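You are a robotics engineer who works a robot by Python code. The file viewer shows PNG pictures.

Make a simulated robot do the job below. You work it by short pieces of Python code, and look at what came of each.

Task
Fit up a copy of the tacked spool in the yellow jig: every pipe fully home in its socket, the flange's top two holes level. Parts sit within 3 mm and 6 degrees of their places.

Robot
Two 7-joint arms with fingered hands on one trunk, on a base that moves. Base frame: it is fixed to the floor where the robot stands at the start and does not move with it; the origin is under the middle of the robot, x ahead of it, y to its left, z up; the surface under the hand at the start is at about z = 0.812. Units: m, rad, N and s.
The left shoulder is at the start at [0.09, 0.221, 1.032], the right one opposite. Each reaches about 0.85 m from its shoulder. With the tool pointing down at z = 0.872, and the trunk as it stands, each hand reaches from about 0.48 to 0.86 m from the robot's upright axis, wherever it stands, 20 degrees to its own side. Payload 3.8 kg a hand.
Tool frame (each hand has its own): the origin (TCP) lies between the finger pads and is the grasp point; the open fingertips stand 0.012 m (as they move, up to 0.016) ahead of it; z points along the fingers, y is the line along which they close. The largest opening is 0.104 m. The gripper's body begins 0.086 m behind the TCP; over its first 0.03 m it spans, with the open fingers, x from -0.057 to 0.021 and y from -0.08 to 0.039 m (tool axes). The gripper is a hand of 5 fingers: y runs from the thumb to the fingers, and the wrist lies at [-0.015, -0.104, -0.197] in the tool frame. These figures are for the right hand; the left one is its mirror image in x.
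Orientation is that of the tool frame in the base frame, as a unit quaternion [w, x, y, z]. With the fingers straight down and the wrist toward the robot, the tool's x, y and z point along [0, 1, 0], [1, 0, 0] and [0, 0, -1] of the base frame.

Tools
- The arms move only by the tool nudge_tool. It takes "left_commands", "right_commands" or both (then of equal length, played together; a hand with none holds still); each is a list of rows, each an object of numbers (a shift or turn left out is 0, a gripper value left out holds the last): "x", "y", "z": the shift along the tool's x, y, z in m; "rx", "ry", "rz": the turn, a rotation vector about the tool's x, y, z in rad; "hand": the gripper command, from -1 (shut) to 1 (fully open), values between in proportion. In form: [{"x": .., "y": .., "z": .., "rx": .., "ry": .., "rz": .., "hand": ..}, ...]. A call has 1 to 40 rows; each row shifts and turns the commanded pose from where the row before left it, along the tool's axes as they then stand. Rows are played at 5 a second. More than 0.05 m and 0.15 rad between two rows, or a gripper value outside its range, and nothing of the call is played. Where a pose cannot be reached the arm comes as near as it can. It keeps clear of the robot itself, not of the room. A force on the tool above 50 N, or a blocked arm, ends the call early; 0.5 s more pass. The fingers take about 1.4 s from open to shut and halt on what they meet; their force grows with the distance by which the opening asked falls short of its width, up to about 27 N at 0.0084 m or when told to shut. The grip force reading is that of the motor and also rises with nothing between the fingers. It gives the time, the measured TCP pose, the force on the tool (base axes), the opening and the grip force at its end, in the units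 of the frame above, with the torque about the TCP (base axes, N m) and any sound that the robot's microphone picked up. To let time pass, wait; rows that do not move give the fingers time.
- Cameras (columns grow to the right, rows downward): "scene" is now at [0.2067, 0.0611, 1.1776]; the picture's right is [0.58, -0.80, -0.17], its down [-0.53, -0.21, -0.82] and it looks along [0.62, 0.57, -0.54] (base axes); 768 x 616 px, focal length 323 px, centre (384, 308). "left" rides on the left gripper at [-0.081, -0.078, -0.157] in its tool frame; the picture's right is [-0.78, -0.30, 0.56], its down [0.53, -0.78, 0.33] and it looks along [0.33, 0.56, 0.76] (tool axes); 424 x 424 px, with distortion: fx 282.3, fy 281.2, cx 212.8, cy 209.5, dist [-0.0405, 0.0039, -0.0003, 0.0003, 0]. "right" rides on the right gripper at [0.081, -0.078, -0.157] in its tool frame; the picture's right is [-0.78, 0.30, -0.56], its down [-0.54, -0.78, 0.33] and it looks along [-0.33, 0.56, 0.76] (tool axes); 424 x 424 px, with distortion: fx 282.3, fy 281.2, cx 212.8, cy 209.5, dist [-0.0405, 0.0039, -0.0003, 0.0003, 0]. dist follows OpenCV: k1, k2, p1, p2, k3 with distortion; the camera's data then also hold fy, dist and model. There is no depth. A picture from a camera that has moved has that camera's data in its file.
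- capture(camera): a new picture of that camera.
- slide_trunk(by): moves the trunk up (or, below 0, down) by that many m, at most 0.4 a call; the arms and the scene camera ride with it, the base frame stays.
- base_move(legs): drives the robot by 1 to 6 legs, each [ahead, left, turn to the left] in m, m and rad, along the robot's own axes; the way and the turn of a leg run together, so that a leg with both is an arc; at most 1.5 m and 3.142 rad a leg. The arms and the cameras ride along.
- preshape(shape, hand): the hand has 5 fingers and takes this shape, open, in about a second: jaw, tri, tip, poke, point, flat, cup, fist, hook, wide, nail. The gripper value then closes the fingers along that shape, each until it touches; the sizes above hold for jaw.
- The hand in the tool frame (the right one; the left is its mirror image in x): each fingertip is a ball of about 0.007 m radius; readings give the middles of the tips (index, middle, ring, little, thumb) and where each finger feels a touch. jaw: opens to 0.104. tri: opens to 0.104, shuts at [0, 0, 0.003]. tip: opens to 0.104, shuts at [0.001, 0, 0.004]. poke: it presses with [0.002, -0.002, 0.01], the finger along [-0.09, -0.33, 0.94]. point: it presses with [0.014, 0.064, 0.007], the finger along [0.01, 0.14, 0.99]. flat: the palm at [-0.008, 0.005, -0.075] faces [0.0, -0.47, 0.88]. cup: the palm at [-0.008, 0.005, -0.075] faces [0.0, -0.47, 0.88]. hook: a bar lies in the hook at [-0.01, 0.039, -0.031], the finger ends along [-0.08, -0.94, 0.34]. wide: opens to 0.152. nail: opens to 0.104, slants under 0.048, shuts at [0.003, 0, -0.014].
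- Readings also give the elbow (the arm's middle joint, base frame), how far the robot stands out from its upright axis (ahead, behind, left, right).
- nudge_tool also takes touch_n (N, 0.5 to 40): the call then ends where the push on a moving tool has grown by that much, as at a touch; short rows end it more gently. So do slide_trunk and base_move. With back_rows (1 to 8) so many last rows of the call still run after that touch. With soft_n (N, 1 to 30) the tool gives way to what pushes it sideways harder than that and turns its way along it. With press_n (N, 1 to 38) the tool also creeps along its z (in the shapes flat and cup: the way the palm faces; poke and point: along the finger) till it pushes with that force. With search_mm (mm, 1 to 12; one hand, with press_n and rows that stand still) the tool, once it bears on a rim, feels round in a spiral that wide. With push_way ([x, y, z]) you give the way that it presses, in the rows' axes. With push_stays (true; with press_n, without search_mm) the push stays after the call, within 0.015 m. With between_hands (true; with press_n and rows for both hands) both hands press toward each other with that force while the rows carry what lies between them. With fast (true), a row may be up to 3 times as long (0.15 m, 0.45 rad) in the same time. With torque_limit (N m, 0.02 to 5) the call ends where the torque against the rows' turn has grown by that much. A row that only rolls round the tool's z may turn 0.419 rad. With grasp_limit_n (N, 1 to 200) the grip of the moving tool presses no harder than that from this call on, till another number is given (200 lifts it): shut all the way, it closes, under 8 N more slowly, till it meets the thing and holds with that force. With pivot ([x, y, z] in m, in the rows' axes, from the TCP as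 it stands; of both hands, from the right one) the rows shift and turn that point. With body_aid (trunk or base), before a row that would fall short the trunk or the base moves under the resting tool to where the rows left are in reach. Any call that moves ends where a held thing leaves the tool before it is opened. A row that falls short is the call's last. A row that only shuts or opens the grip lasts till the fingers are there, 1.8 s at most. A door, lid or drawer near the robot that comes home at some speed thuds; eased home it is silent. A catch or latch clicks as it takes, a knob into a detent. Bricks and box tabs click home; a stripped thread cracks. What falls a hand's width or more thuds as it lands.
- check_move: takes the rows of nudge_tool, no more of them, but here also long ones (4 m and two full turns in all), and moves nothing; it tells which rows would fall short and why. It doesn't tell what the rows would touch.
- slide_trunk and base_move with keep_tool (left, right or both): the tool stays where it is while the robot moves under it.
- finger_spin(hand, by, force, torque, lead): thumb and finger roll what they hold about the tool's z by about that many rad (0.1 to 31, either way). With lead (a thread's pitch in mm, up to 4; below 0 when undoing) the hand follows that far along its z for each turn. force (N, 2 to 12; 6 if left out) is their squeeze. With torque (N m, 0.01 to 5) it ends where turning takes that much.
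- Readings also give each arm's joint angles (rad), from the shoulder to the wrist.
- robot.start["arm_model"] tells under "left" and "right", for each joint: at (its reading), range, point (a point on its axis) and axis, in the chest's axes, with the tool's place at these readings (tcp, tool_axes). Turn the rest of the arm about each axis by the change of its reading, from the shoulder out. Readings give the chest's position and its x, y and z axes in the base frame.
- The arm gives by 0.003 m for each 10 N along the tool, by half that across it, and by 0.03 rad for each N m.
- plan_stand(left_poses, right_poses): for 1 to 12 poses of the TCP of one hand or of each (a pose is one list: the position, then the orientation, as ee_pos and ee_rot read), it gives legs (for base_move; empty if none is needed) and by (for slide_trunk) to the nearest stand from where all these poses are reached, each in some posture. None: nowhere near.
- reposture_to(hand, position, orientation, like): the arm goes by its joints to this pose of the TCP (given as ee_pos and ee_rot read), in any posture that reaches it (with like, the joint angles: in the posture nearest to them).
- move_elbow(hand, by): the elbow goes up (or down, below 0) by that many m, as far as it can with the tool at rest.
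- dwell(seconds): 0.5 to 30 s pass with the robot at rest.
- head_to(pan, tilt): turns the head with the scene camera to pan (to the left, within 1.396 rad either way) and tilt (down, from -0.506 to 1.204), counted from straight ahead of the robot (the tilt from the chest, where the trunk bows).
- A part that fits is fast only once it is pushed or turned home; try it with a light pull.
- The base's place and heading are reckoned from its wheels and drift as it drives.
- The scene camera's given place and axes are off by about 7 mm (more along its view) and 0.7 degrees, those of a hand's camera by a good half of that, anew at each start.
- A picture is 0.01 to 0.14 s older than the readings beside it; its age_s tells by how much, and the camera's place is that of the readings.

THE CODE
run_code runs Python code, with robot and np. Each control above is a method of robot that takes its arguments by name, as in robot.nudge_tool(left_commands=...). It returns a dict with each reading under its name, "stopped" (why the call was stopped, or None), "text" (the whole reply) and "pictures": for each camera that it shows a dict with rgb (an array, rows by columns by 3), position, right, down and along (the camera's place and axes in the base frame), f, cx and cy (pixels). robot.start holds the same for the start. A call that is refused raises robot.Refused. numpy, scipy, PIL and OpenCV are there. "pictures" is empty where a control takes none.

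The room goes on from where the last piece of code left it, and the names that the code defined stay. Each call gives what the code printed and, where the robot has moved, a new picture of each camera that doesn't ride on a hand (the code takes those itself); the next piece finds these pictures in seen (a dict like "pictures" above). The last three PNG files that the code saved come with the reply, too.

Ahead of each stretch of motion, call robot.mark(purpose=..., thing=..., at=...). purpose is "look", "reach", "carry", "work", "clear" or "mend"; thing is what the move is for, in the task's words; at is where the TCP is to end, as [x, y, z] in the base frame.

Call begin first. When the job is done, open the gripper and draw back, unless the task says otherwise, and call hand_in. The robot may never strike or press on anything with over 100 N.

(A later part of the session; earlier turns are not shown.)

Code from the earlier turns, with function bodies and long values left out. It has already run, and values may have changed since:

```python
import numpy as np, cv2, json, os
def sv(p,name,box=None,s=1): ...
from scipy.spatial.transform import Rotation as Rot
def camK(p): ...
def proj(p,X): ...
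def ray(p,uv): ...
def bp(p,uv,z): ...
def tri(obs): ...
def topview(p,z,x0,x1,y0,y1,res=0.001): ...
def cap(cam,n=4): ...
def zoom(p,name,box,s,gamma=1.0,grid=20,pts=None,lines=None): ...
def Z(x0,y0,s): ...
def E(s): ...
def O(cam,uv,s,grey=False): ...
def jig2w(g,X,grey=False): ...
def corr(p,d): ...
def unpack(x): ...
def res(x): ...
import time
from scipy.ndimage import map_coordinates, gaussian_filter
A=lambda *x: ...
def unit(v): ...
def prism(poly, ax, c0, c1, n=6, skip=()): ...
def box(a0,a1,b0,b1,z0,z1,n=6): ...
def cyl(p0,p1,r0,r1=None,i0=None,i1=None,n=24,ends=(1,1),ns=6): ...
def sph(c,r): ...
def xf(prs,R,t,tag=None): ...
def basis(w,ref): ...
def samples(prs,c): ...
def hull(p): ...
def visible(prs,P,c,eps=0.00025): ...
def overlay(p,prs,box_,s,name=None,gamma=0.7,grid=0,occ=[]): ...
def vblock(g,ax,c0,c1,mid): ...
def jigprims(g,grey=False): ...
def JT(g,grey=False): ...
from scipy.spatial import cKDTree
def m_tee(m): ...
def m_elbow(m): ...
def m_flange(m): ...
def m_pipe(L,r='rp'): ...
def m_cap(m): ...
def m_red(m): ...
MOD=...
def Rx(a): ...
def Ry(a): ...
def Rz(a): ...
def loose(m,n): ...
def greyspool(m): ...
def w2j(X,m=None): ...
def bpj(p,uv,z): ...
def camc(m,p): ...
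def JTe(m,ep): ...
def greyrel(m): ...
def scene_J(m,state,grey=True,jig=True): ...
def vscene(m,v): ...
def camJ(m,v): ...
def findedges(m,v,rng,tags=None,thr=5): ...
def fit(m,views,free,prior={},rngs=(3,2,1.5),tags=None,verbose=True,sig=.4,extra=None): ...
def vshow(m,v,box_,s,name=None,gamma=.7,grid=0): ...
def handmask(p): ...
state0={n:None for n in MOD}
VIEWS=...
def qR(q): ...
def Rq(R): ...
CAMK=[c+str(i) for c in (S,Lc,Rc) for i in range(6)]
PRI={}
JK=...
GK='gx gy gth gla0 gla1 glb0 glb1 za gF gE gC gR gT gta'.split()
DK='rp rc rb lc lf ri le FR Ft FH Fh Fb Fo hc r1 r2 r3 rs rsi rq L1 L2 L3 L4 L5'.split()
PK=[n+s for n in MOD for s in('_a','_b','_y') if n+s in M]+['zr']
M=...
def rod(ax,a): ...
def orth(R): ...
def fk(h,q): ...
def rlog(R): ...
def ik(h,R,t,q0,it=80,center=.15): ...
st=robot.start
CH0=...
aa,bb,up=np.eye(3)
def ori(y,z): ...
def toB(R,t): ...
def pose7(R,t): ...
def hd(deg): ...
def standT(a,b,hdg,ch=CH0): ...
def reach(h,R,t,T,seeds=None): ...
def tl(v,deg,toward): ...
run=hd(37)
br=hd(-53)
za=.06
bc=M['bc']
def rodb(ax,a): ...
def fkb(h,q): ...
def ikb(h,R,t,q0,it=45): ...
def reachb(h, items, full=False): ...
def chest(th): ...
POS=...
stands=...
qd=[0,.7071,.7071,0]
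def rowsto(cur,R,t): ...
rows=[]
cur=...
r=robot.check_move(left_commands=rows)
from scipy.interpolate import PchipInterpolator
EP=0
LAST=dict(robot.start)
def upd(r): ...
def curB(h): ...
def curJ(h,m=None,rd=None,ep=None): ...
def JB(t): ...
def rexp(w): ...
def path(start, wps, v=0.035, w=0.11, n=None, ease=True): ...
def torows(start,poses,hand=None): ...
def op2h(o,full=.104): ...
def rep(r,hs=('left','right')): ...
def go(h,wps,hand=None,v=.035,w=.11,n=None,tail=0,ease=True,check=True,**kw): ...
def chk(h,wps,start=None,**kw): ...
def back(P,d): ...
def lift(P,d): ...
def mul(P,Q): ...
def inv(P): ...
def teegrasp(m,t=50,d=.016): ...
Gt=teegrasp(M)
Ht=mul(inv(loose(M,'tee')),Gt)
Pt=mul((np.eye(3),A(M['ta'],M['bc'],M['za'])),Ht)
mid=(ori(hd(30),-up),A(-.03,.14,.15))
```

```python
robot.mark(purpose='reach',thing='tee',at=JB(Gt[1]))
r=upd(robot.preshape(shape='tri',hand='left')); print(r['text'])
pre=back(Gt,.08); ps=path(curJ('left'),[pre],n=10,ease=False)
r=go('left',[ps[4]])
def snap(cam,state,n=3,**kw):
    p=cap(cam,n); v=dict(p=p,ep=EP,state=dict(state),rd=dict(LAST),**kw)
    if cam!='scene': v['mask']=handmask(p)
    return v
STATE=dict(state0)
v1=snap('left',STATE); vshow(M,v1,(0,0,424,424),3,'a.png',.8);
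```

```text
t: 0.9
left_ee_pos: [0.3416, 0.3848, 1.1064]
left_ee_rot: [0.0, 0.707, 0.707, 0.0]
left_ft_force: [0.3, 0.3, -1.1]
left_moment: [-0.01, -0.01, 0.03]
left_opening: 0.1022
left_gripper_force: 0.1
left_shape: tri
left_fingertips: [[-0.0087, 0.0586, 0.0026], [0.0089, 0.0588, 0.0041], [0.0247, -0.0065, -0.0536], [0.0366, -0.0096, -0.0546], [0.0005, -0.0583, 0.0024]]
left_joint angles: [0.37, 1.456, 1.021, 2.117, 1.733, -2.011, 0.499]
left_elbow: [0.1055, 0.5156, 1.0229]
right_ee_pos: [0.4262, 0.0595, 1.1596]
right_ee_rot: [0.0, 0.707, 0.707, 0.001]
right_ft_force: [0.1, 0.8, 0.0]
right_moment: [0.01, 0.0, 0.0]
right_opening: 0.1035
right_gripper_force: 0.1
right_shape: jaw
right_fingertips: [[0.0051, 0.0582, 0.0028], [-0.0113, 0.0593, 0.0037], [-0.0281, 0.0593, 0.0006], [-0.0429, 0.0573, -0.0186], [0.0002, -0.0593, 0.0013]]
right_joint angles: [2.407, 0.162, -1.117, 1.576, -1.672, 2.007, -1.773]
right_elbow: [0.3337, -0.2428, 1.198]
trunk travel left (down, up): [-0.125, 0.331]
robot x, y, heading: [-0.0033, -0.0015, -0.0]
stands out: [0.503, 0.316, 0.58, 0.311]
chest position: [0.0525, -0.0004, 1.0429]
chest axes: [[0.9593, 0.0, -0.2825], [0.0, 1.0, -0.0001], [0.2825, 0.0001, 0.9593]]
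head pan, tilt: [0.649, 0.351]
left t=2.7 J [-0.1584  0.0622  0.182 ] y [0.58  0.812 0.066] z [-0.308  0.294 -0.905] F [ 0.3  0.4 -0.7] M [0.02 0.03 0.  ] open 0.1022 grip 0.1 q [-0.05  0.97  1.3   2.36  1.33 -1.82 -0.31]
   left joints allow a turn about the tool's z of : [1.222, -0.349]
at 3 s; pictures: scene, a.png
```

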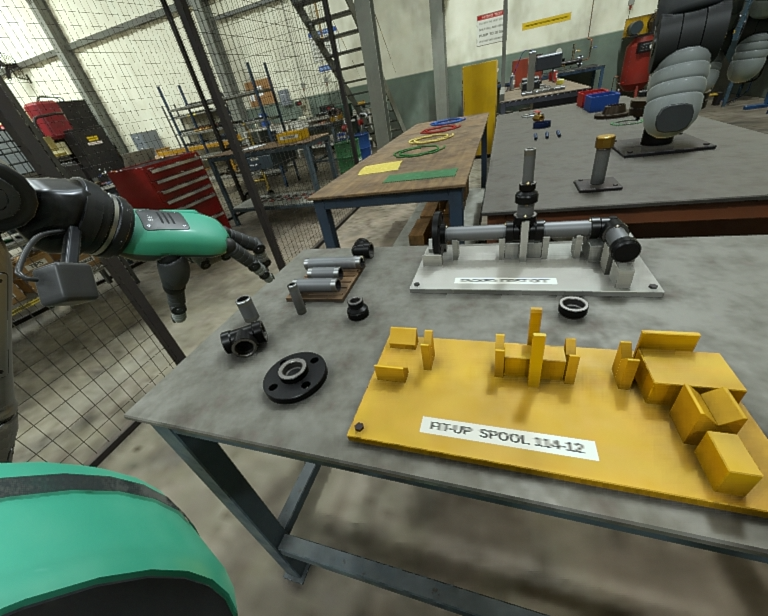

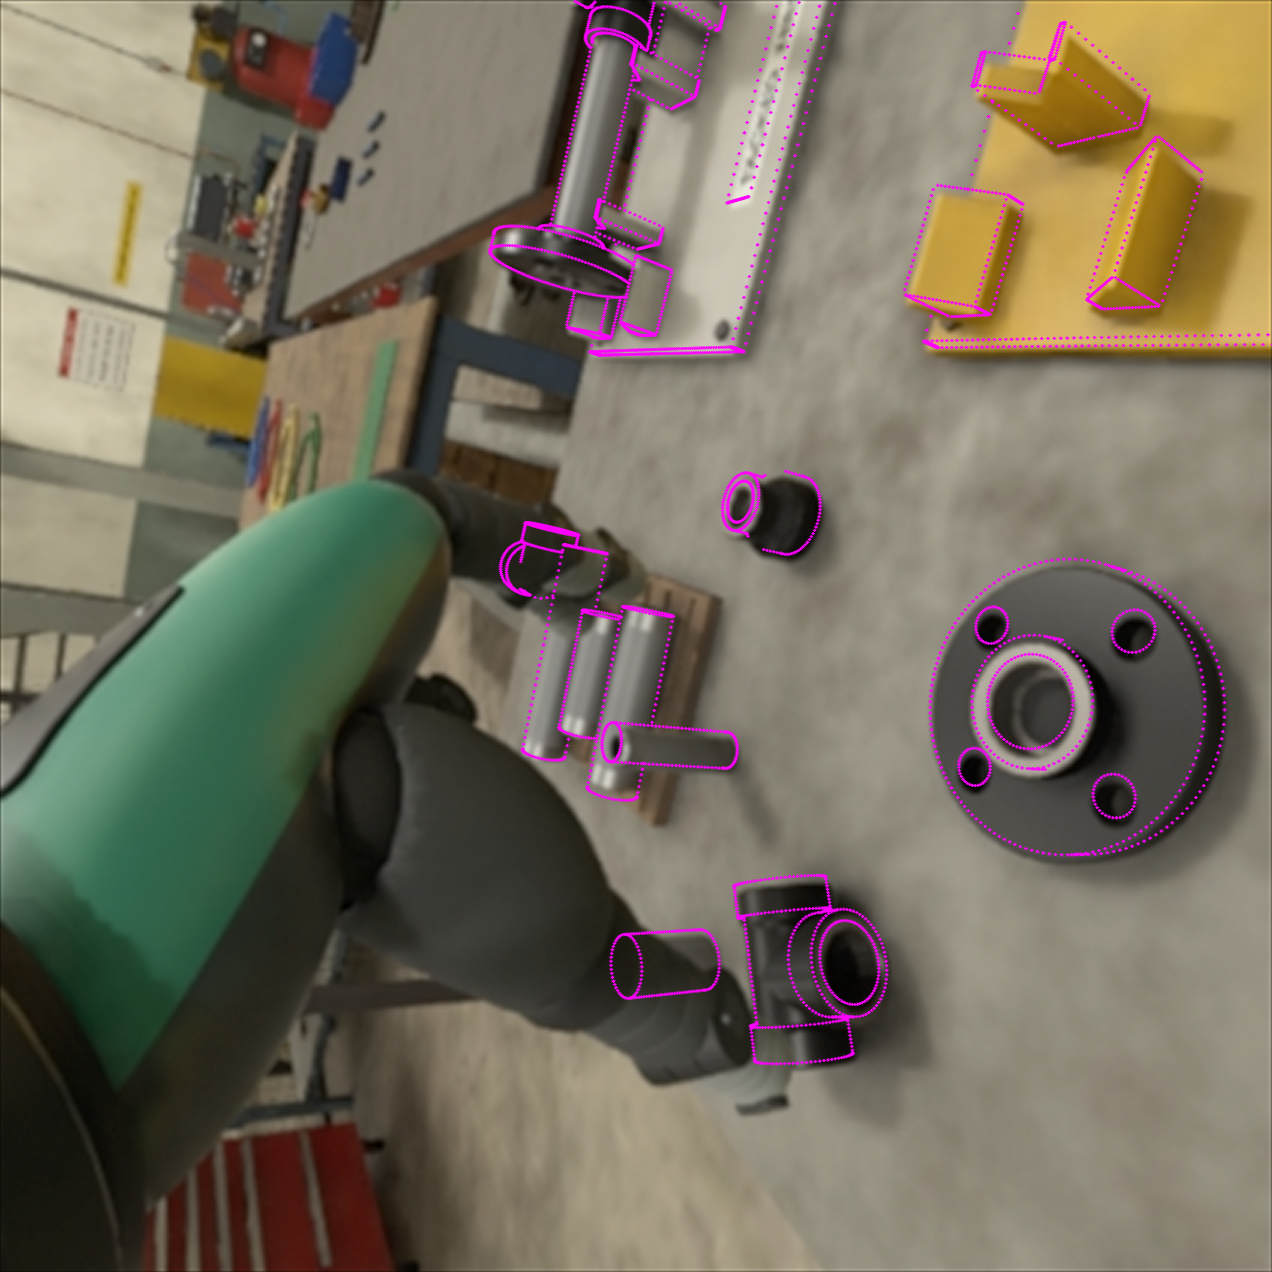

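```python
class Trk(dict):
    def __init__(s,*a): super().__init__(*a); s.used=set()
    def __getitem__(s,k): s.used.add(k); return super().__getitem__(k)
    def get(s,k,d=None): s.used.add(k); return super().get(k,d)
I3=np.eye(3);O3=np.zeros(3)
def groups(v):
    G_={}
    if v.get('jig',True): G_['jig']=lambda m:xf(jigprims(m),I3,O3,'jig')
    if v.get('grey',True): G_['grey']=lambda m:xf(jigprims(m,True)+greyspool(m),*greyrel(m),'grey')
    for n,f in v['state'].items():
        if f is None: G_[n]=(lambda n:lambda m:xf(MOD[n](m),*loose(m,n),n))(n)
        elif isinstance(f,tuple): G_[n]=(lambda n,f:lambda m:xf(MOD[n](m),*mul(curJ(f[0],m,v['rd'],v['ep']),f[1](m)),n))(n,f)
        else: G_[n]=(lambda n,f:lambda m:xf(MOD[n](m),*f(m),n))(n,f)
    return G_
def vscene(m,v): return [p for f in groups(v).values() for p in f(m)]
def greyrel(m): return Rz(m['gr_y']),A(m['gr_a'],m['gr_b'],0)
R0_,t0_=JT(M);R1_,t1_=JT(M,True); d_=R0_.T@(t1_-t0_); M.update(gr_a=d_[0],gr_b=d_[1],gr_y=M['gth']-M['th'])
GK=['gr_a','gr_b','gr_y']+GK[3:]
def camJ(m,v,d=None):
    dd=np.array([m[v['p']['cam']+str(i)] for i in range(6)])+v.get('nz',0)
    q=corr(v['p'],dd if d is None else dd+d); R,t=JTe(m,v['ep']); q['position']=(q['position']-t)@R
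    for k in('right','down','along'): q[k]=q[k]@R
    return q
NZ=np.r_[[.0002]*3,[.0007]*3]
def fit(m,views,free,prior={},rngs=(3,2,1.5),tags=None,verbose=True,sig=.4,extra=None,nz=1.,show=None):
    m=dict(m); m0=dict(m); nf=len(free); nv=len(views); col={k:j for j,k in enumerate(free)}
    for v in views: v.setdefault('nz',np.zeros(6))
    for rng in rngs:
        rs=[];Js=[];tg=[]
        for iv,v in enumerate(views):
            e=findedges(m,v,rng,v.get('tags',tags)); q=camJ(m,v); c=q['position']; G_=groups(v); Ps={};us={}
            for n,f in G_.items(): tm=Trk(m); Ps[n]=samples(f(tm),c)[0]; us[n]=tm.used
            def rv(q,Ps): return ((proj(q,np.vstack(list(Ps.values()))[e['i']])-e['t'])*e['n']).sum(1)*e['w']/sig*v.get('wt',1)
            r=rv(q,Ps); Jm=np.zeros((len(r),nf+6*nv)); et=set(e['tag'])
            for i in range(6):
                Jm[:,nf+6*iv+i]=(rv(camJ(m,v,np.eye(6)[i]*1e-5),Ps)-r)/1e-5
                if v['p']['cam']+str(i) in col: Jm[:,col[v['p']['cam']+str(i)]]=Jm[:,nf+6*iv+i]
            tm=Trk(m); JTe(tm,v['ep'])
            for k,j in col.items():
                gs=[n for n in G_ if k in us[n] and n in et]
                if gs or k in tm.used:
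                    mm=dict(m);mm[k]+=1e-5; P2=dict(Ps)
                    for n in gs: P2[n]=samples(G_[n](mm),c)[0]
                    Jm[:,j]=(rv(camJ(mm,v) if k in tm.used else q,P2)-r)/1e-5
            rs.append(r);Js.append(Jm);tg.append(e['tag'])
        def rp(mm):
            r=[(mm[k]-prior[k][0])/prior[k][1] if k in prior else (mm[k]-m0[k])/(.01 if not k.endswith(('_y','rx','ry','rz')) else .2) for k in free]
            return np.r_[r,extra(mm)] if extra else np.array(r)
        r=np.concatenate(rs);Jm=np.vstack(Js);p0=rp(m);Jp=np.zeros((len(p0)+6*nv,nf+6*nv))
        for j,k in enumerate(free): mm=dict(m);mm[k]+=1e-5; Jp[:len(p0),j]=(rp(mm)-p0)/1e-5
        sg=np.tile(NZ*nz,nv); Jp[len(p0):,nf:]=np.diag(1/sg); p0=np.r_[p0,np.concatenate([v['nz'] for v in views])/sg]
        dx=np.zeros(nf+6*nv)
        for it in range(15):
            rr=r+Jm@dx; w=1/(1+(rr/max(1,rng/1.5))**2)*0.3
            Hs=Jm.T@(Jm*w[:,None])+Jp.T@Jp; dx=-np.linalg.solve(Hs,Jm.T@(w*r)+Jp.T@p0)
        for k,dd in zip(free,dx): m[k]+=dd
        for iv,v in enumerate(views): v['nz']=v['nz']+dx[nf+6*iv:nf+6*iv+6]
    sd=np.sqrt(np.diag(np.linalg.inv(Hs))); rr=r+Jm@dx
    if verbose:
        print('n',[len(x) for x in rs],'median px %.2f'%(np.median(abs(rr))*sig),'nuisance',[round(float(np.linalg.norm(v['nz']/NZ)),1) for v in views])
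        print(' '.join('%s=%.4f(%.1f)'%(k,m[k],s*1000) for k,s in zip(free,sd) if show is None or k in show))
    return m
VIEWS.append(v1)
for n in('p1','p2','p3'): M[n+'_y']=0.02
PRI.update(p1_y=(0,.03),p2_y=(0,.03),p3_y=(0,.03))
EX=lambda m:[(m['zt']+m['pt'])/.0002]
ALLK=CAMK+['x0','y0','th','zp','zt']+JK+GK+DK+PK
t0=time.time()
M=fit(M,VIEWS,CAMK+['x0','y0','th','zp'],PRI,rngs=(4,3),verbose=False,tags=['jig','grey','flange','cap'])
M=fit(M,VIEWS,ALLK,PRI,rngs=(2.5,1.5,1.5),extra=EX); print(time.time()-t0)
vshow(M,v1,(150,0,424,424),3.3,'a.png',.8);
```

```text
n [1247, 762, 596, 541] median px 0.14 nuisance [0.2, 1.3, 0.2, 1.2]
scene0=-0.0066(1.7) scene1=-0.0014(1.2) scene2=-0.0043(1.8) scene3=-0.0126(1.1) scene4=0.0104(1.9) scene5=-0.0004(1.5) left0=-0.0016(1.1) left1=-0.0017(1.2) left2=0.0010(1.7) left3=-0.0040(1.6) left4=-0.0053(1.2) left5=-0.0069(1.7) right0=0.0006(1.3) right1=-0.0025(1.3) right2=-0.0009(1.9) right3=0.0018(1.8) right4=0.0005(1.7) right5=0.0007(1.8) x0=0.3471(1.6) y0=0.3066(1.1) th=0.3229(2.1) zp=0.8134(1.8) zt=-0.0097(0.3) La=0.4555(1.5) Lb=0.2082(0.7) bc=0.1487(0.5) wa0=0.0107(0.2) wa1=0.0560(0.3) wb0=0.0258(0.3) wb1=0.0478(0.3) wh0=0.0108(0.4) wh1=0.0300(0.4) v1=0.0780(0.3) v2=0.1819(0.6) v3=0.2715(0.9) v4=0.3339(1.1) vt=0.0119(0.2) vw=0.0176(0.2) vh=0.0522(0.4) ta=0.2327(0.7) pw=0.0072(0.2) pb0=0.0247(0.3) pb1=0.0300(0.3) ph=0.0921(0.5) tw=0.0394(0.8) tb=0.0134(0.4) th_=0.0376(0.6) ea0=0.3567(1.2) ea1=0.4392(1.5) eb0=0.1112(0.8) eb1=0.1701(1.3) eh=0.0378(0.9) sa0=0.3532(1.5) sa1=0.4145(1.5) sb0=0.1718(1.1) sb1=0.1780(1.1) sh=0.0623(0.9) ac=0.3954(1.3) v5b0=0.0606(0.4) v5b1=0.1009(0.6) v5h0=0.0365(0.6) cw=0.0116(0.2) cb0=0.0108(0.4) cb1=0.0525(0.5) ch=0.0366(0.5) la0=0.0939(0.4) la1=0.2928(1.0) lb0=0.0229(0.3) lb1=0.0472(0.3) pt=0.0098(0.3) gr_a=-0.0006(0.3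) gr_b=0.3664(1.2) gr_y=0.0012(1.4) gla0=0.0940(0.5) gla1=0.2926(1.0) glb0=0.0231(0.5) glb1=0.0488(0.5) za=0.0602(0.3) gF=0.0382(0.3) gE=0.3954(1.3) gC=0.0372(0.9) gR=0.1258(0.7) gT=0.2260(10.0) gta=0.2326(0.8) rp=0.0163(0.2) rc=0.0216(0.2) rb=0.0188(0.5) lc=0.0235(0.4) lf=0.0379(0.2) ri=0.0168(0.1) le=0.0381(1.2) FR=0.0532(0.2) Ft=0.0132(0.3) FH=0.0249(0.3) Fh=0.0236(0.2) Fb=0.0395(0.2) Fo=0.0073(0.1) hc=0.0170(0.9) r1=0.0154(4.4) r2=0.0255(9.2) r3=0.0379(2.5) rs=0.0151(0.6) rsi=0.0105(0.7) rq=0.0104(0.2) L1=0.1596(2.0) L2=0.1248(2.8) L3=0.0833(2.0) L4=0.0504(1.4) L5=0.0761(0.8) tee_a=-0.2881(1.1) tee_b=0.1619(0.8) tee_y=0.6376(9.8) elbow_a=-0.1870(1.7) elbow_b=0.5407(3.1) elbow_y=3.1208(77.2) flange_a=-0.1333(0.5) flange_b=0.0914(0.4) flange_y=1.0168(4.0) p1_a=-0.2257(2.3) p1_b=0.4615(4.1) p1_y=0.0211(23.1) p2_a=-0.2297(2.7) p2_b=0.3537(3.4) p2_y=0.0194(22.8) p3_a=-0.2263(2.6) p3_b=0.4094(3.9) p3_y=0.0065(27.1) p4_a=-0.3434(2.3) p4_b=0.2467(2.0) p5_a=-0.2283(0.9) p5_b=0.2781(1.2) cap_a=0.3081(1.0) cap_b=0.3128(1.1) red_a=-0.0904(0.4) red_b=0.2776(1.1) zr=0.0140(2.0)
72.222815990448
at 3 s; pictures: a.png
```

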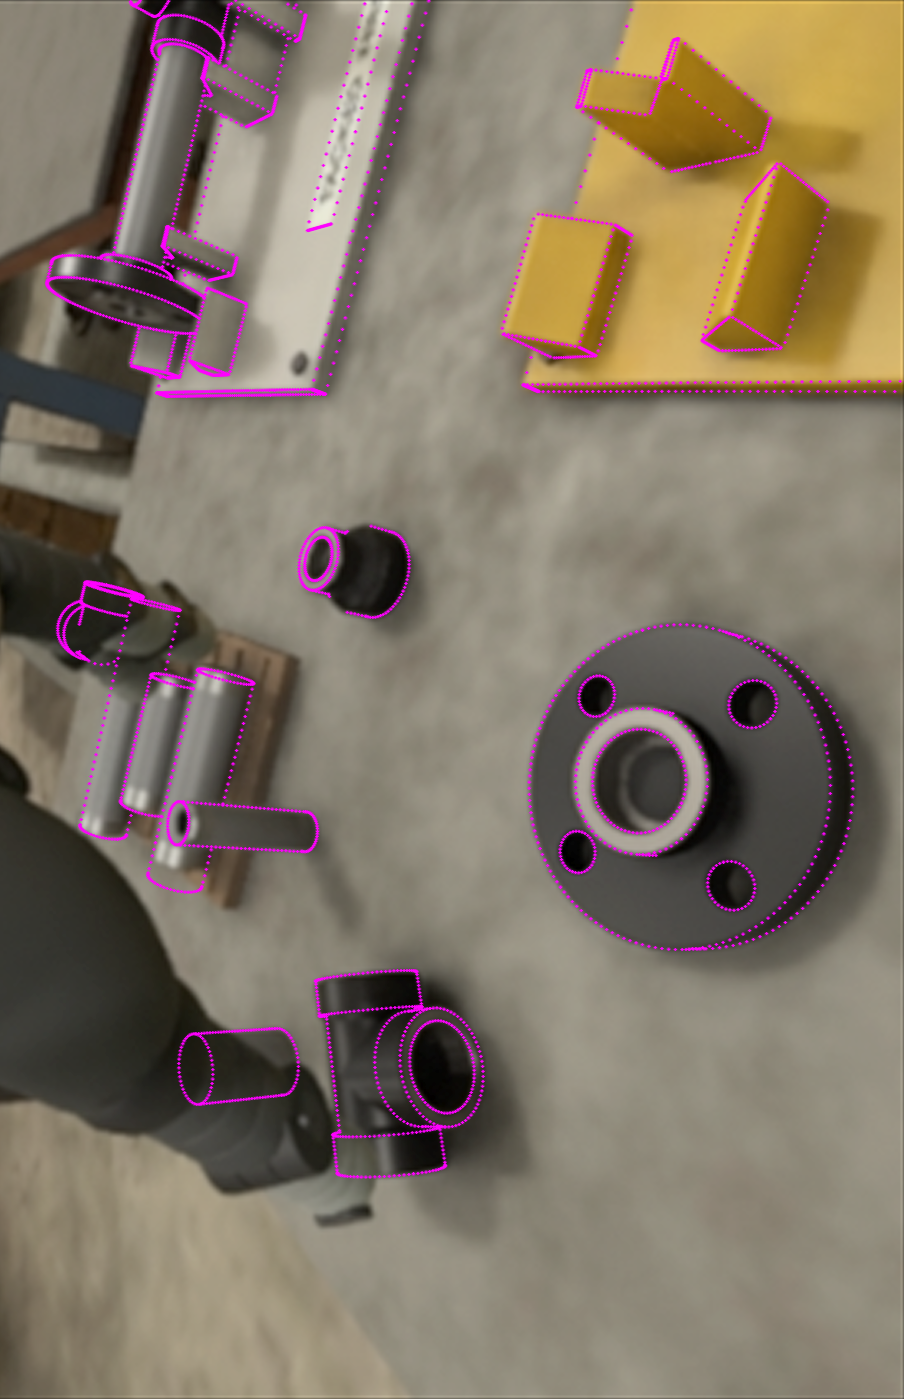

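```python
M.update(L2=.113,p2_a=-.2245)
Gt=teegrasp(M); pre=back(Gt,.08)
r=go('left',[pre]); print('err',curJ('left')[1]-pre[1],rlog(curJ('left')[0].T@pre[0]))
v2=snap('left',STATE); vshow(M,v2,(0,0,424,424),3,'a.png',.7);
zoom(cap('scene'),'b.png',(0,200,340,440),3.5,.7);
```

```text
left t=4.6 J [-0.2437  0.1011  0.0724] y [0.804 0.595 0.002] z [-0.454  0.616 -0.644] F [0.  0.3 0.1] M [ 0.    0.03 -0.04] open 0.1022 grip 0.0 q [-0.18  0.48  1.23  2.29  1.16 -1.34 -1.31]
   left joints allow a turn about the tool's z of : [2.443, -1.222]
err [-0.0003 -0.0004  0.0006] [0.002  0.001  0.0013]
at 5 s; pictures: scene, a.png, b.png
```

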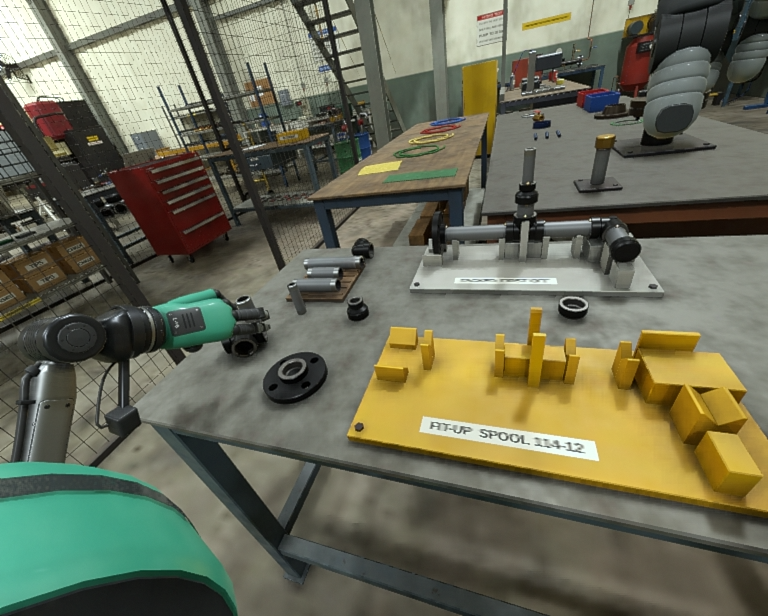

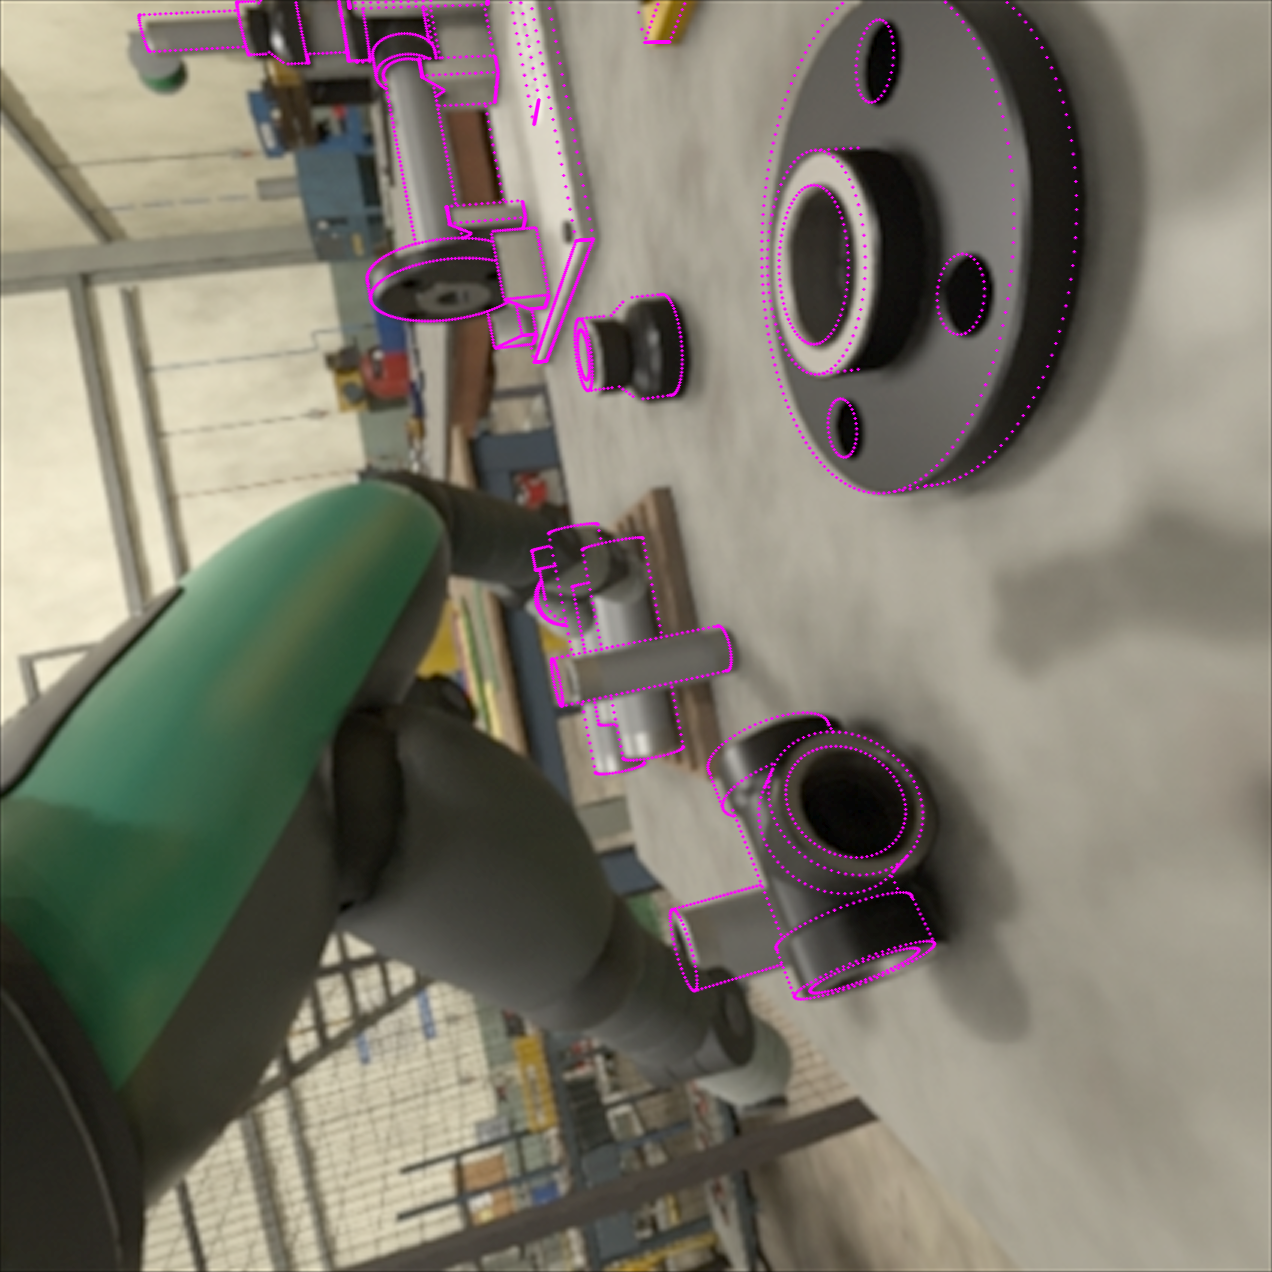

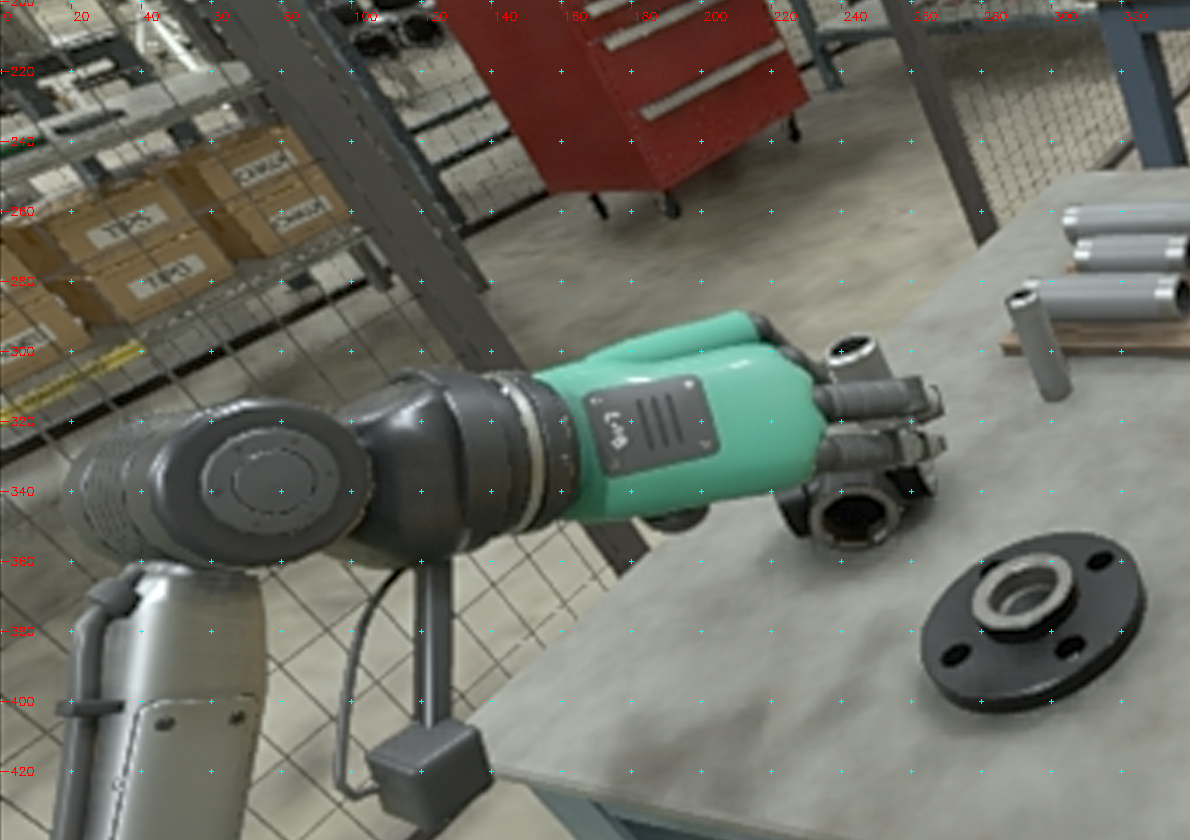

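```python
print(LAST['left_elbow'],w2j(LAST['left_elbow']))
VIEWS.append(v2)
def linsm(v):
    im=(v['p']['rgb']/255.)**2.2; mu=0.25
    v['sm']=[gaussian_filter(im[...,k],0.5)*255/(2.2*mu**1.2)*.45 for k in range(3)]
PRI.update(L2=(.113,.002))
M=fit(M,VIEWS,CAMK+['x0','y0','th','zp'],PRI,rngs=(5,3),verbose=False,tags=['jig','grey','flange','cap','tee','red','p5'])
Mg=fit(M,VIEWS,ALLK,PRI,rngs=(2.5,1.5),extra=EX)
for v in VIEWS: linsm(v)
Ml=fit(Mg,VIEWS,ALLK,PRI,rngs=(1.5,1.5),extra=EX)
vshow(Ml,v2,(170,0,400,360),3.5,'a.png',.6);
```

```text
[-0.0104, 0.3805, 0.8097] [-0.1835 -0.3156 -0.0037]
n [1252, 762, 593, 548, 521] median px 0.15 nuisance [0.2, 0.8, 0.2, 2.2, 2.2]
scene0=-0.0058(1.6) scene1=-0.0004(0.9) scene2=-0.0051(1.8) scene3=-0.0122(1.0) scene4=0.0098(1.5) scene5=-0.0015(1.2) left0=-0.0005(0.9) left1=-0.0008(1.1) left2=0.0010(1.7) left3=-0.0034(1.2) left4=-0.0084(0.8) left5=-0.0076(1.1) right0=0.0015(1.3) right1=-0.0023(1.2) right2=-0.0007(1.8) right3=0.0034(1.6) right4=0.0007(1.6) right5=0.0005(1.5) x0=0.3475(1.6) y0=0.3069(1.0) th=0.3246(1.6) zp=0.8107(1.4) zt=-0.0103(0.3) La=0.4589(1.1) Lb=0.2096(0.6) bc=0.1497(0.4) wa0=0.0108(0.2) wa1=0.0565(0.3) wb0=0.0260(0.3) wb1=0.0482(0.2) wh0=0.0110(0.4) wh1=0.0304(0.4) v1=0.0786(0.3) v2=0.1832(0.5) v3=0.2734(0.7) v4=0.3363(0.8) vt=0.0120(0.2) vw=0.0178(0.2) vh=0.0528(0.3) ta=0.2344(0.6) pw=0.0073(0.2) pb0=0.0248(0.3) pb1=0.0302(0.3) ph=0.0925(0.5) tw=0.0394(10.0) tb=0.0135(0.4) th_=0.0378(0.6) ea0=0.3593(1.0) ea1=0.4424(1.3) eb0=0.1118(0.8) eb1=0.1712(1.3) eh=0.0380(0.9) sa0=0.3532(10.0) sa1=0.4176(1.3) sb0=0.1729(1.1) sb1=0.1791(1.1) sh=0.0627(0.9) ac=0.3983(1.0) v5b0=0.0610(0.4) v5b1=0.1015(0.6) v5h0=0.0363(0.7) cw=0.0117(0.2) cb0=0.0109(0.4) cb1=0.0529(0.5) ch=0.0365(0.5) la0=0.0944(0.3) la1=0.2948(0.8) lb0=0.0230(0.3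) lb1=0.0475(0.3) pt=0.0105(0.3) gr_a=-0.0005(0.3) gr_b=0.3698(0.9) gr_y=-0.0006(1.3) gla0=0.0949(0.4) gla1=0.2948(0.8) glb0=0.0231(0.5) glb1=0.0491(0.5) za=0.0608(0.3) gF=0.0382(0.3) gE=0.3984(1.0) gC=0.0375(0.9) gR=0.1266(0.6) gT=0.2269(1.1) gta=0.2342(0.6) rp=0.0164(0.1) rc=0.0218(0.1) rb=0.0196(0.3) lc=0.0235(0.3) lf=0.0381(0.2) ri=0.0171(0.1) le=0.0383(1.2) FR=0.0533(0.2) Ft=0.0138(0.2) FH=0.0257(0.2) Fh=0.0238(0.1) Fb=0.0397(0.2) Fo=0.0074(0.1) hc=0.0170(0.9) r1=0.0150(4.2) r2=0.0253(9.1) r3=0.0379(0.8) rs=0.0156(0.3) rsi=0.0106(0.6) rq=0.0104(0.2) L1=0.1601(1.6) L2=0.1135(1.0) L3=0.0825(1.7) L4=0.0510(0.8) L5=0.0771(0.8) tee_a=-0.2900(0.8) tee_b=0.1632(0.7) tee_y=0.6358(6.4) elbow_a=-0.1880(1.5) elbow_b=0.5459(2.8) elbow_y=3.1316(77.4) flange_a=-0.1340(0.4) flange_b=0.0921(0.4) flange_y=1.0167(3.0) p1_a=-0.2244(1.2) p1_b=0.4608(2.3) p1_y=0.0217(20.0) p2_a=-0.2217(1.0) p2_b=0.3521(1.8) p2_y=0.0203(21.5) p3_a=-0.2235(1.3) p3_b=0.4064(2.2) p3_y=0.0077(27.2) p4_a=-0.3458(1.1) p4_b=0.2490(1.2) p5_a=-0.2299(0.7) p5_b=0.2807(1.0) cap_a=0.3106(0.8) cap_b=0.3156(0.9) red_a=-0.0910(0.3) red_b=0.2803(0.8) zr=0.0173(0.8)
n [1043, 614, 485, 370, 378] median px 0.14 nuisance [0.2, 1.0, 0.3, 2.0, 1.8]
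scene0=-0.0051(1.6) scene1=-0.0005(0.9) scene2=-0.0056(1.8) scene3=-0.0123(1.1) scene4=0.0106(1.5) scene5=-0.0015(1.3) left0=-0.0007(0.9) left1=-0.0008(1.1) left2=0.0010(1.7) left3=-0.0018(1.3) left4=-0.0073(0.9) left5=-0.0081(1.2) right0=0.0020(1.3) right1=-0.0020(1.2) right2=-0.0006(1.9) right3=0.0041(1.7) right4=0.0024(1.7) right5=0.0007(1.6) x0=0.3486(1.6) y0=0.3063(1.0) th=0.3244(1.7) zp=0.8101(1.4) zt=-0.0111(0.3) La=0.4597(1.2) Lb=0.2096(0.6) bc=0.1495(0.4) wa0=0.0106(0.2) wa1=0.0565(0.3) wb0=0.0259(0.3) wb1=0.0482(0.2) wh0=0.0114(0.4) wh1=0.0303(0.3) v1=0.0786(0.3) v2=0.1834(0.5) v3=0.2736(0.7) v4=0.3367(0.9) vt=0.0121(0.2) vw=0.0180(0.2) vh=0.0526(0.3) ta=0.2346(0.6) pw=0.0072(0.2) pb0=0.0252(0.3) pb1=0.0302(0.3) ph=0.0927(0.5) tw=0.0378(0.4) tb=0.0133(0.4) th_=0.0378(0.6) ea0=0.3602(1.0) ea1=0.4436(1.4) eb0=0.1121(1.0) eb1=0.1717(1.6) eh=0.0377(1.1) sa0=0.3532(10.0) sa1=0.4187(1.3) sb0=0.1732(1.1) sb1=0.1791(1.1) sh=0.0626(0.9) ac=0.3989(1.0) v5b0=0.0606(0.5) v5b1=0.1007(0.6) v5h0=0.0369(0.7) cw=0.0117(0.2) cb0=0.0103(0.4) cb1=0.0521(0.5) ch=0.0370(0.5) la0=0.0946(0.3) la1=0.2952(0.8) lb0=0.0228(0.3) lb1=0.0469(0.3) pt=0.0113(0.3) gr_a=-0.0001(0.3) gr_b=0.3704(1.0) gr_y=0.0005(1.5) gla0=0.0949(0.4) gla1=0.2950(0.8) glb0=0.0228(0.5) glb1=0.0487(0.5) za=0.0604(0.3) gF=0.0376(0.4) gE=0.3992(1.1) gC=0.0379(1.1) gR=0.1265(1.1) gT=0.2274(1.3) gta=0.2344(0.6) rp=0.0162(0.2) rc=0.0223(0.2) rb=0.0201(0.4) lc=0.0235(0.6) lf=0.0386(0.2) ri=0.0178(0.1) le=0.0393(0.8) FR=0.0537(0.2) Ft=0.0146(0.3) FH=0.0269(0.3) Fh=0.0234(0.1) Fb=0.0398(0.4) Fo=0.0079(0.2) hc=0.0172(1.2) r1=0.0161(4.2) r2=0.0258(9.1) r3=0.0389(1.5) rs=0.0164(0.3) rsi=0.0113(0.7) rq=0.0107(0.2) L1=0.1595(1.3) L2=0.1132(1.2) L3=0.0827(1.6) L4=0.0523(0.9) L5=0.0773(0.8) tee_a=-0.2911(0.9) tee_b=0.1638(0.8) tee_y=0.6364(16.1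) elbow_a=-0.1883(1.6) elbow_b=0.5470(3.4) elbow_y=3.1602(101.5) flange_a=-0.1345(0.4) flange_b=0.0918(0.4) flange_y=1.0191(7.6) p1_a=-0.2258(1.0) p1_b=0.4603(2.2) p1_y=0.0097(20.0) p2_a=-0.2228(1.2) p2_b=0.3543(2.1) p2_y=0.0149(23.7) p3_a=-0.2241(1.2) p3_b=0.4091(2.3) p3_y=0.0063(26.7) p4_a=-0.3462(1.2) p4_b=0.2488(1.3) p5_a=-0.2304(0.8) p5_b=0.2810(1.1) cap_a=0.3111(0.9) cap_b=0.3160(1.5) red_a=-0.0913(0.4) red_b=0.2801(1.0) zr=0.0161(0.9)
at 5 s; pictures: a.png
```

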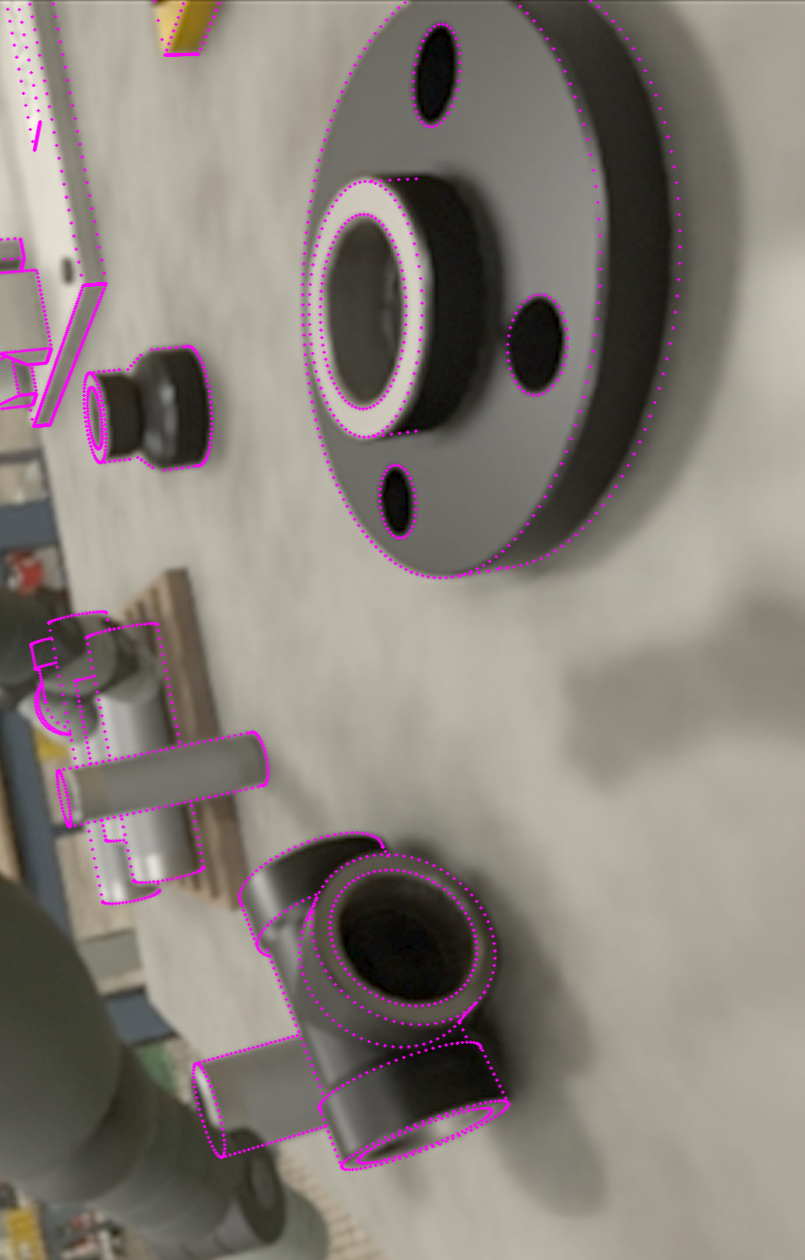

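```python
import inspect
def findedges(m,v,rng,tags=None,thr=5):
    q=camJ(m,v); prs=vscene(m,v); c=q['position']; P,T,I=samples(prs,c); vis=visible(prs+v.get('occ',[]),P,c)
    uv=proj(q,P); d=proj(q,P+T/np.linalg.norm(T,axis=1)[:,None]*1e-4)-uv; d/=np.linalg.norm(d,axis=1)[:,None]+1e-12; nn=np.c_[-d[:,1],d[:,0]]
    im=v['p']['rgb'];H,W=im.shape[:2]
    ok=vis&(uv[:,0]>4)&(uv[:,0]<W-5)&(uv[:,1]>4)&(uv[:,1]<H-5)
    Yc=(P-c)@camK(q)[2].T; ok&=(np.hypot(Yc[:,0],Yc[:,1])<1.7*Yc[:,2])
    if v.get('mask') is not None:
        ii=np.clip(np.round(uv).astype(int),0,[W-1,H-1]); ok&=~v['mask'][ii[:,1],ii[:,0]]
    dp=[dict(x,n=x['n']*4,ns=x.get('ns',0)*4) if 'n' in x else x for x in prs]; P2,T2,_=samples(dp,c); v2=visible(prs,P2,c); u2=proj(q,P2[v2])
    tr=cKDTree(u2); idx=np.where(ok)[0]
    for i,nb in zip(idx,tr.query_ball_point(uv[idx],2.6)):
        if nb:
            e=u2[nb]-uv[i]
            if ((np.abs(e@nn[i])>0.6)&(np.abs(e@d[i])<1.5)).any(): ok[i]=False
    if tags is not None: ok&=np.array([prs[j]['tag'] in tags for j in I])
    idx=np.where(ok)[0]
    if 'lin' not in v: v['lin']=[gaussian_filter((im[...,k]/255.)**2.2,0.5) for k in range(3)]
    s=np.arange(-rng-1,rng+1.01,.25); pr=np.zeros((len(idx),len(s),3))
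    for o in (-.8,0,.8):
        X=uv[idx,None]+s[None,:,None]*nn[idx,None]+o*d[idx,None]
        for k in range(3): pr[...,k]+=map_coordinates(v['lin'][k],[X[...,1],X[...,0]],order=1,mode='nearest')/3
    ss=s[2:-2]; gr=gaussian_filter(np.linalg.norm(pr[:,4:]-pr[:,:-4],axis=2)/np.sqrt(3),(0,1.0),mode='nearest')
    pg=255*pr**(1/2.2); gg=np.linalg.norm(pg[:,4:]-pg[:,:-4],axis=2)/np.sqrt(3)
    pk=(gr[:,1:-1]>gr[:,:-2])&(gr[:,1:-1]>=gr[:,2:])&(gg[:,1:-1]>thr)
    sc=np.where(pk,np.sqrt(gg[:,1:-1])*np.exp(-.5*(ss[1:-1]/(rng*.7))**2),0); j=sc.argmax(1)+1; r=np.arange(len(idx)); good=sc.max(1)>0
    y0,y1,y2=gr[r,j-1],gr[r,j],gr[r,j+1]; off=ss[j]+.25*.5*(y0-y2)/(y0-2*y1+y2-1e-12)
    w=np.minimum(1,gg[r,j]/15)
    idx=idx[good]; return dict(i=idx,n=nn[idx],t=uv[idx]+off[good,None]*nn[idx],w=w[good],tag=[prs[k]['tag'] for k in I[idx]])
M=dict(Ml); M['sa0']=.360
PRI.update(rp=(.0167,.0001),bc=(.15,.0005),za=(.06,.0004),sa0=(.36,.001),Fb=(.0397,.0002))
M=fit(M,VIEWS,ALLK,PRI,rngs=(1.5,),extra=EX,show=['zp','zt','tee_a','tee_b','tee_y','rc','lf','ri','FR','Ft','FH','ta','v2','v3'])
Gt=teegrasp(M,50,.015); print(Gt[1])
robot.mark(purpose='reach',thing='tee',at=JB(Gt[1]))
r=go('left',[Gt],v=.025); print('err',curJ('left')[1]-Gt[1],rlog(curJ('left')[0].T@Gt[0]))
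v3=snap('left',STATE); vshow(M,v3,(150,100,424,424),3.5,'a.png',.6);
```

```text
n [1249, 747, 585, 533, 526] median px 0.16 nuisance [0.2, 1.1, 0.2, 2.1, 1.8]
zp=0.8097(1.3) zt=-0.0108(0.3) v2=0.1835(0.4) v3=0.2739(0.6) ta=0.2348(0.5) rc=0.0222(0.1) lf=0.0388(0.2) ri=0.0177(0.1) FR=0.0536(0.1) Ft=0.0145(0.2) FH=0.0265(0.2) tee_a=-0.2915(0.6) tee_b=0.1637(0.6) tee_y=0.6352(7.4)
[-0.2837  0.1531  0.0191]
left t=6.3 J [-0.2824  0.1529  0.0189] y [0.805 0.594 0.002] z [-0.453  0.617 -0.644] F [ 0.3 -0.   0.5] M [ 0.04 -0.    0.03] open 0.1022 grip 0.0 q [-0.12  0.54  1.08  2.02  1.12 -1.18 -1.46]
   left joints allow a turn about the tool's z of : [2.793, -1.745]
err [ 0.0013 -0.0002 -0.0002] [0.001  0.001  0.0022]
at 6 s; pictures: scene, a.png
```

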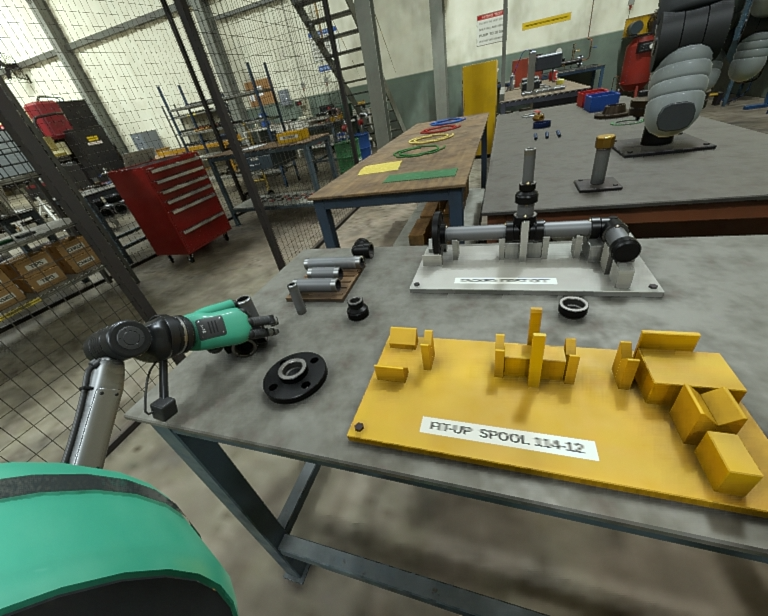

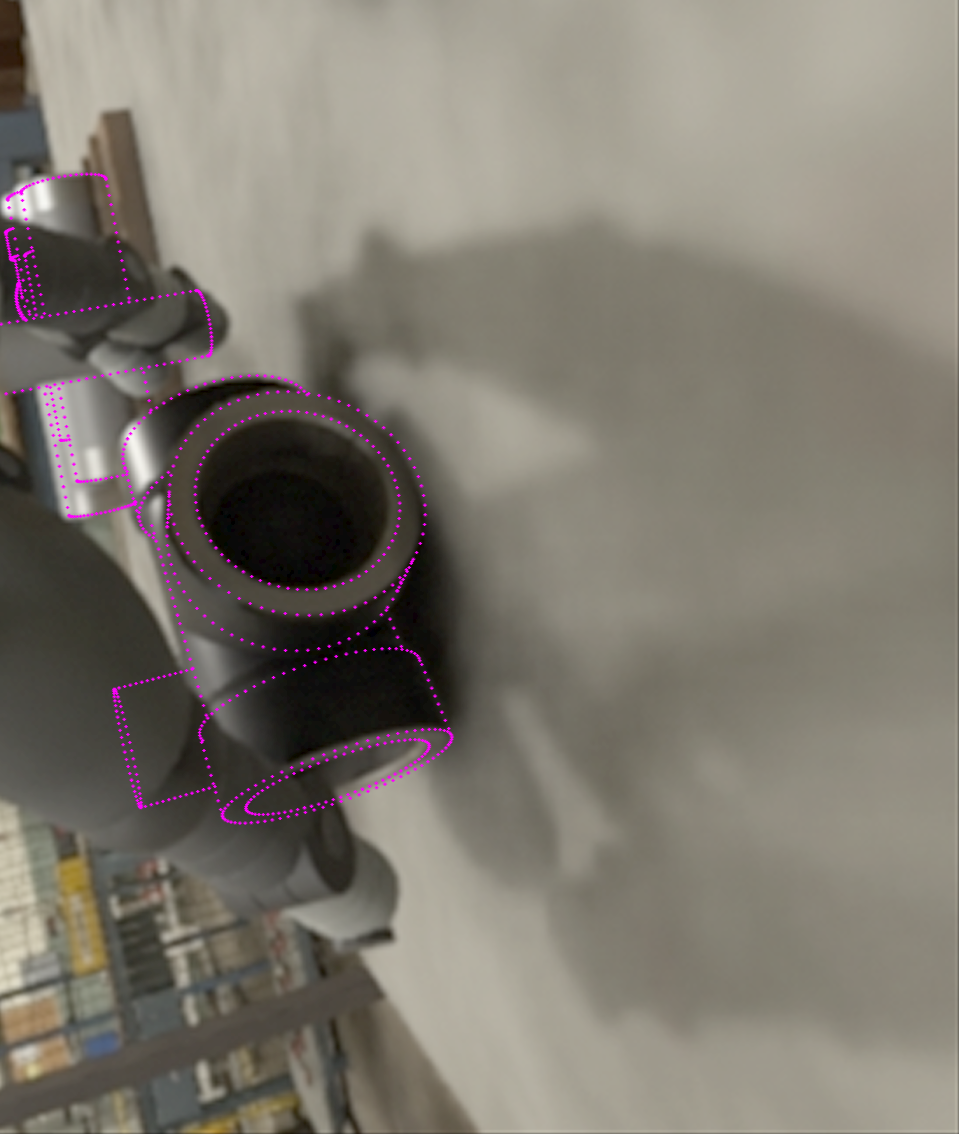

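```python
VIEWS.append(v3)
d=mul(inv(curJ('left')),loose(M,'tee'))[1]; print(d)
r=upd(robot.nudge_tool(left_commands=[dict(x=float(d[0]),y=float(d[1]),hand=.8),dict(hand=-1.),dict(x=0.)])); rep(r,('left',)); print(r['left_fingertips'])
v4=snap('left',STATE); vshow(M,v4,(150,100,424,424),3.5,'a.png',.6);
zoom(cap('scene'),'b.png',(160,270,300,380),7,.7);
```

```text
[ 0.0033 -0.0009  0.0155]
left t=9.7 J [-0.2855  0.1546  0.0228] y [0.803 0.596 0.003] z [-0.454  0.616 -0.643] F [-0.7  0.2  0.5] M [-0.01  0.    0.04] open 0.0687 grip 26.7 q [-0.12  0.55  1.09  2.02  1.13 -1.18 -1.46]
   left_mean force : [-0.12, -0.08, -0.19]
   left_touch : [[-0.0097, 0.0386, -0.0116], [0.009, 0.034, -0.0048], None, None, [0.0, -0.0381, -0.0082]]
   right_mean force : [0.08, -0.08, -0.07]
   left joints allow a turn about the tool's z of : [2.793, -1.745]
[[-0.0079, 0.0365, 0.0034], [0.008, 0.0311, 0.0032], [0.0244, -0.0049, -0.0646], [0.0368, -0.0064, -0.0698], [0.0009, -0.0418, 0.0036]]
at 10 s; pictures: scene, a.png, b.png
```

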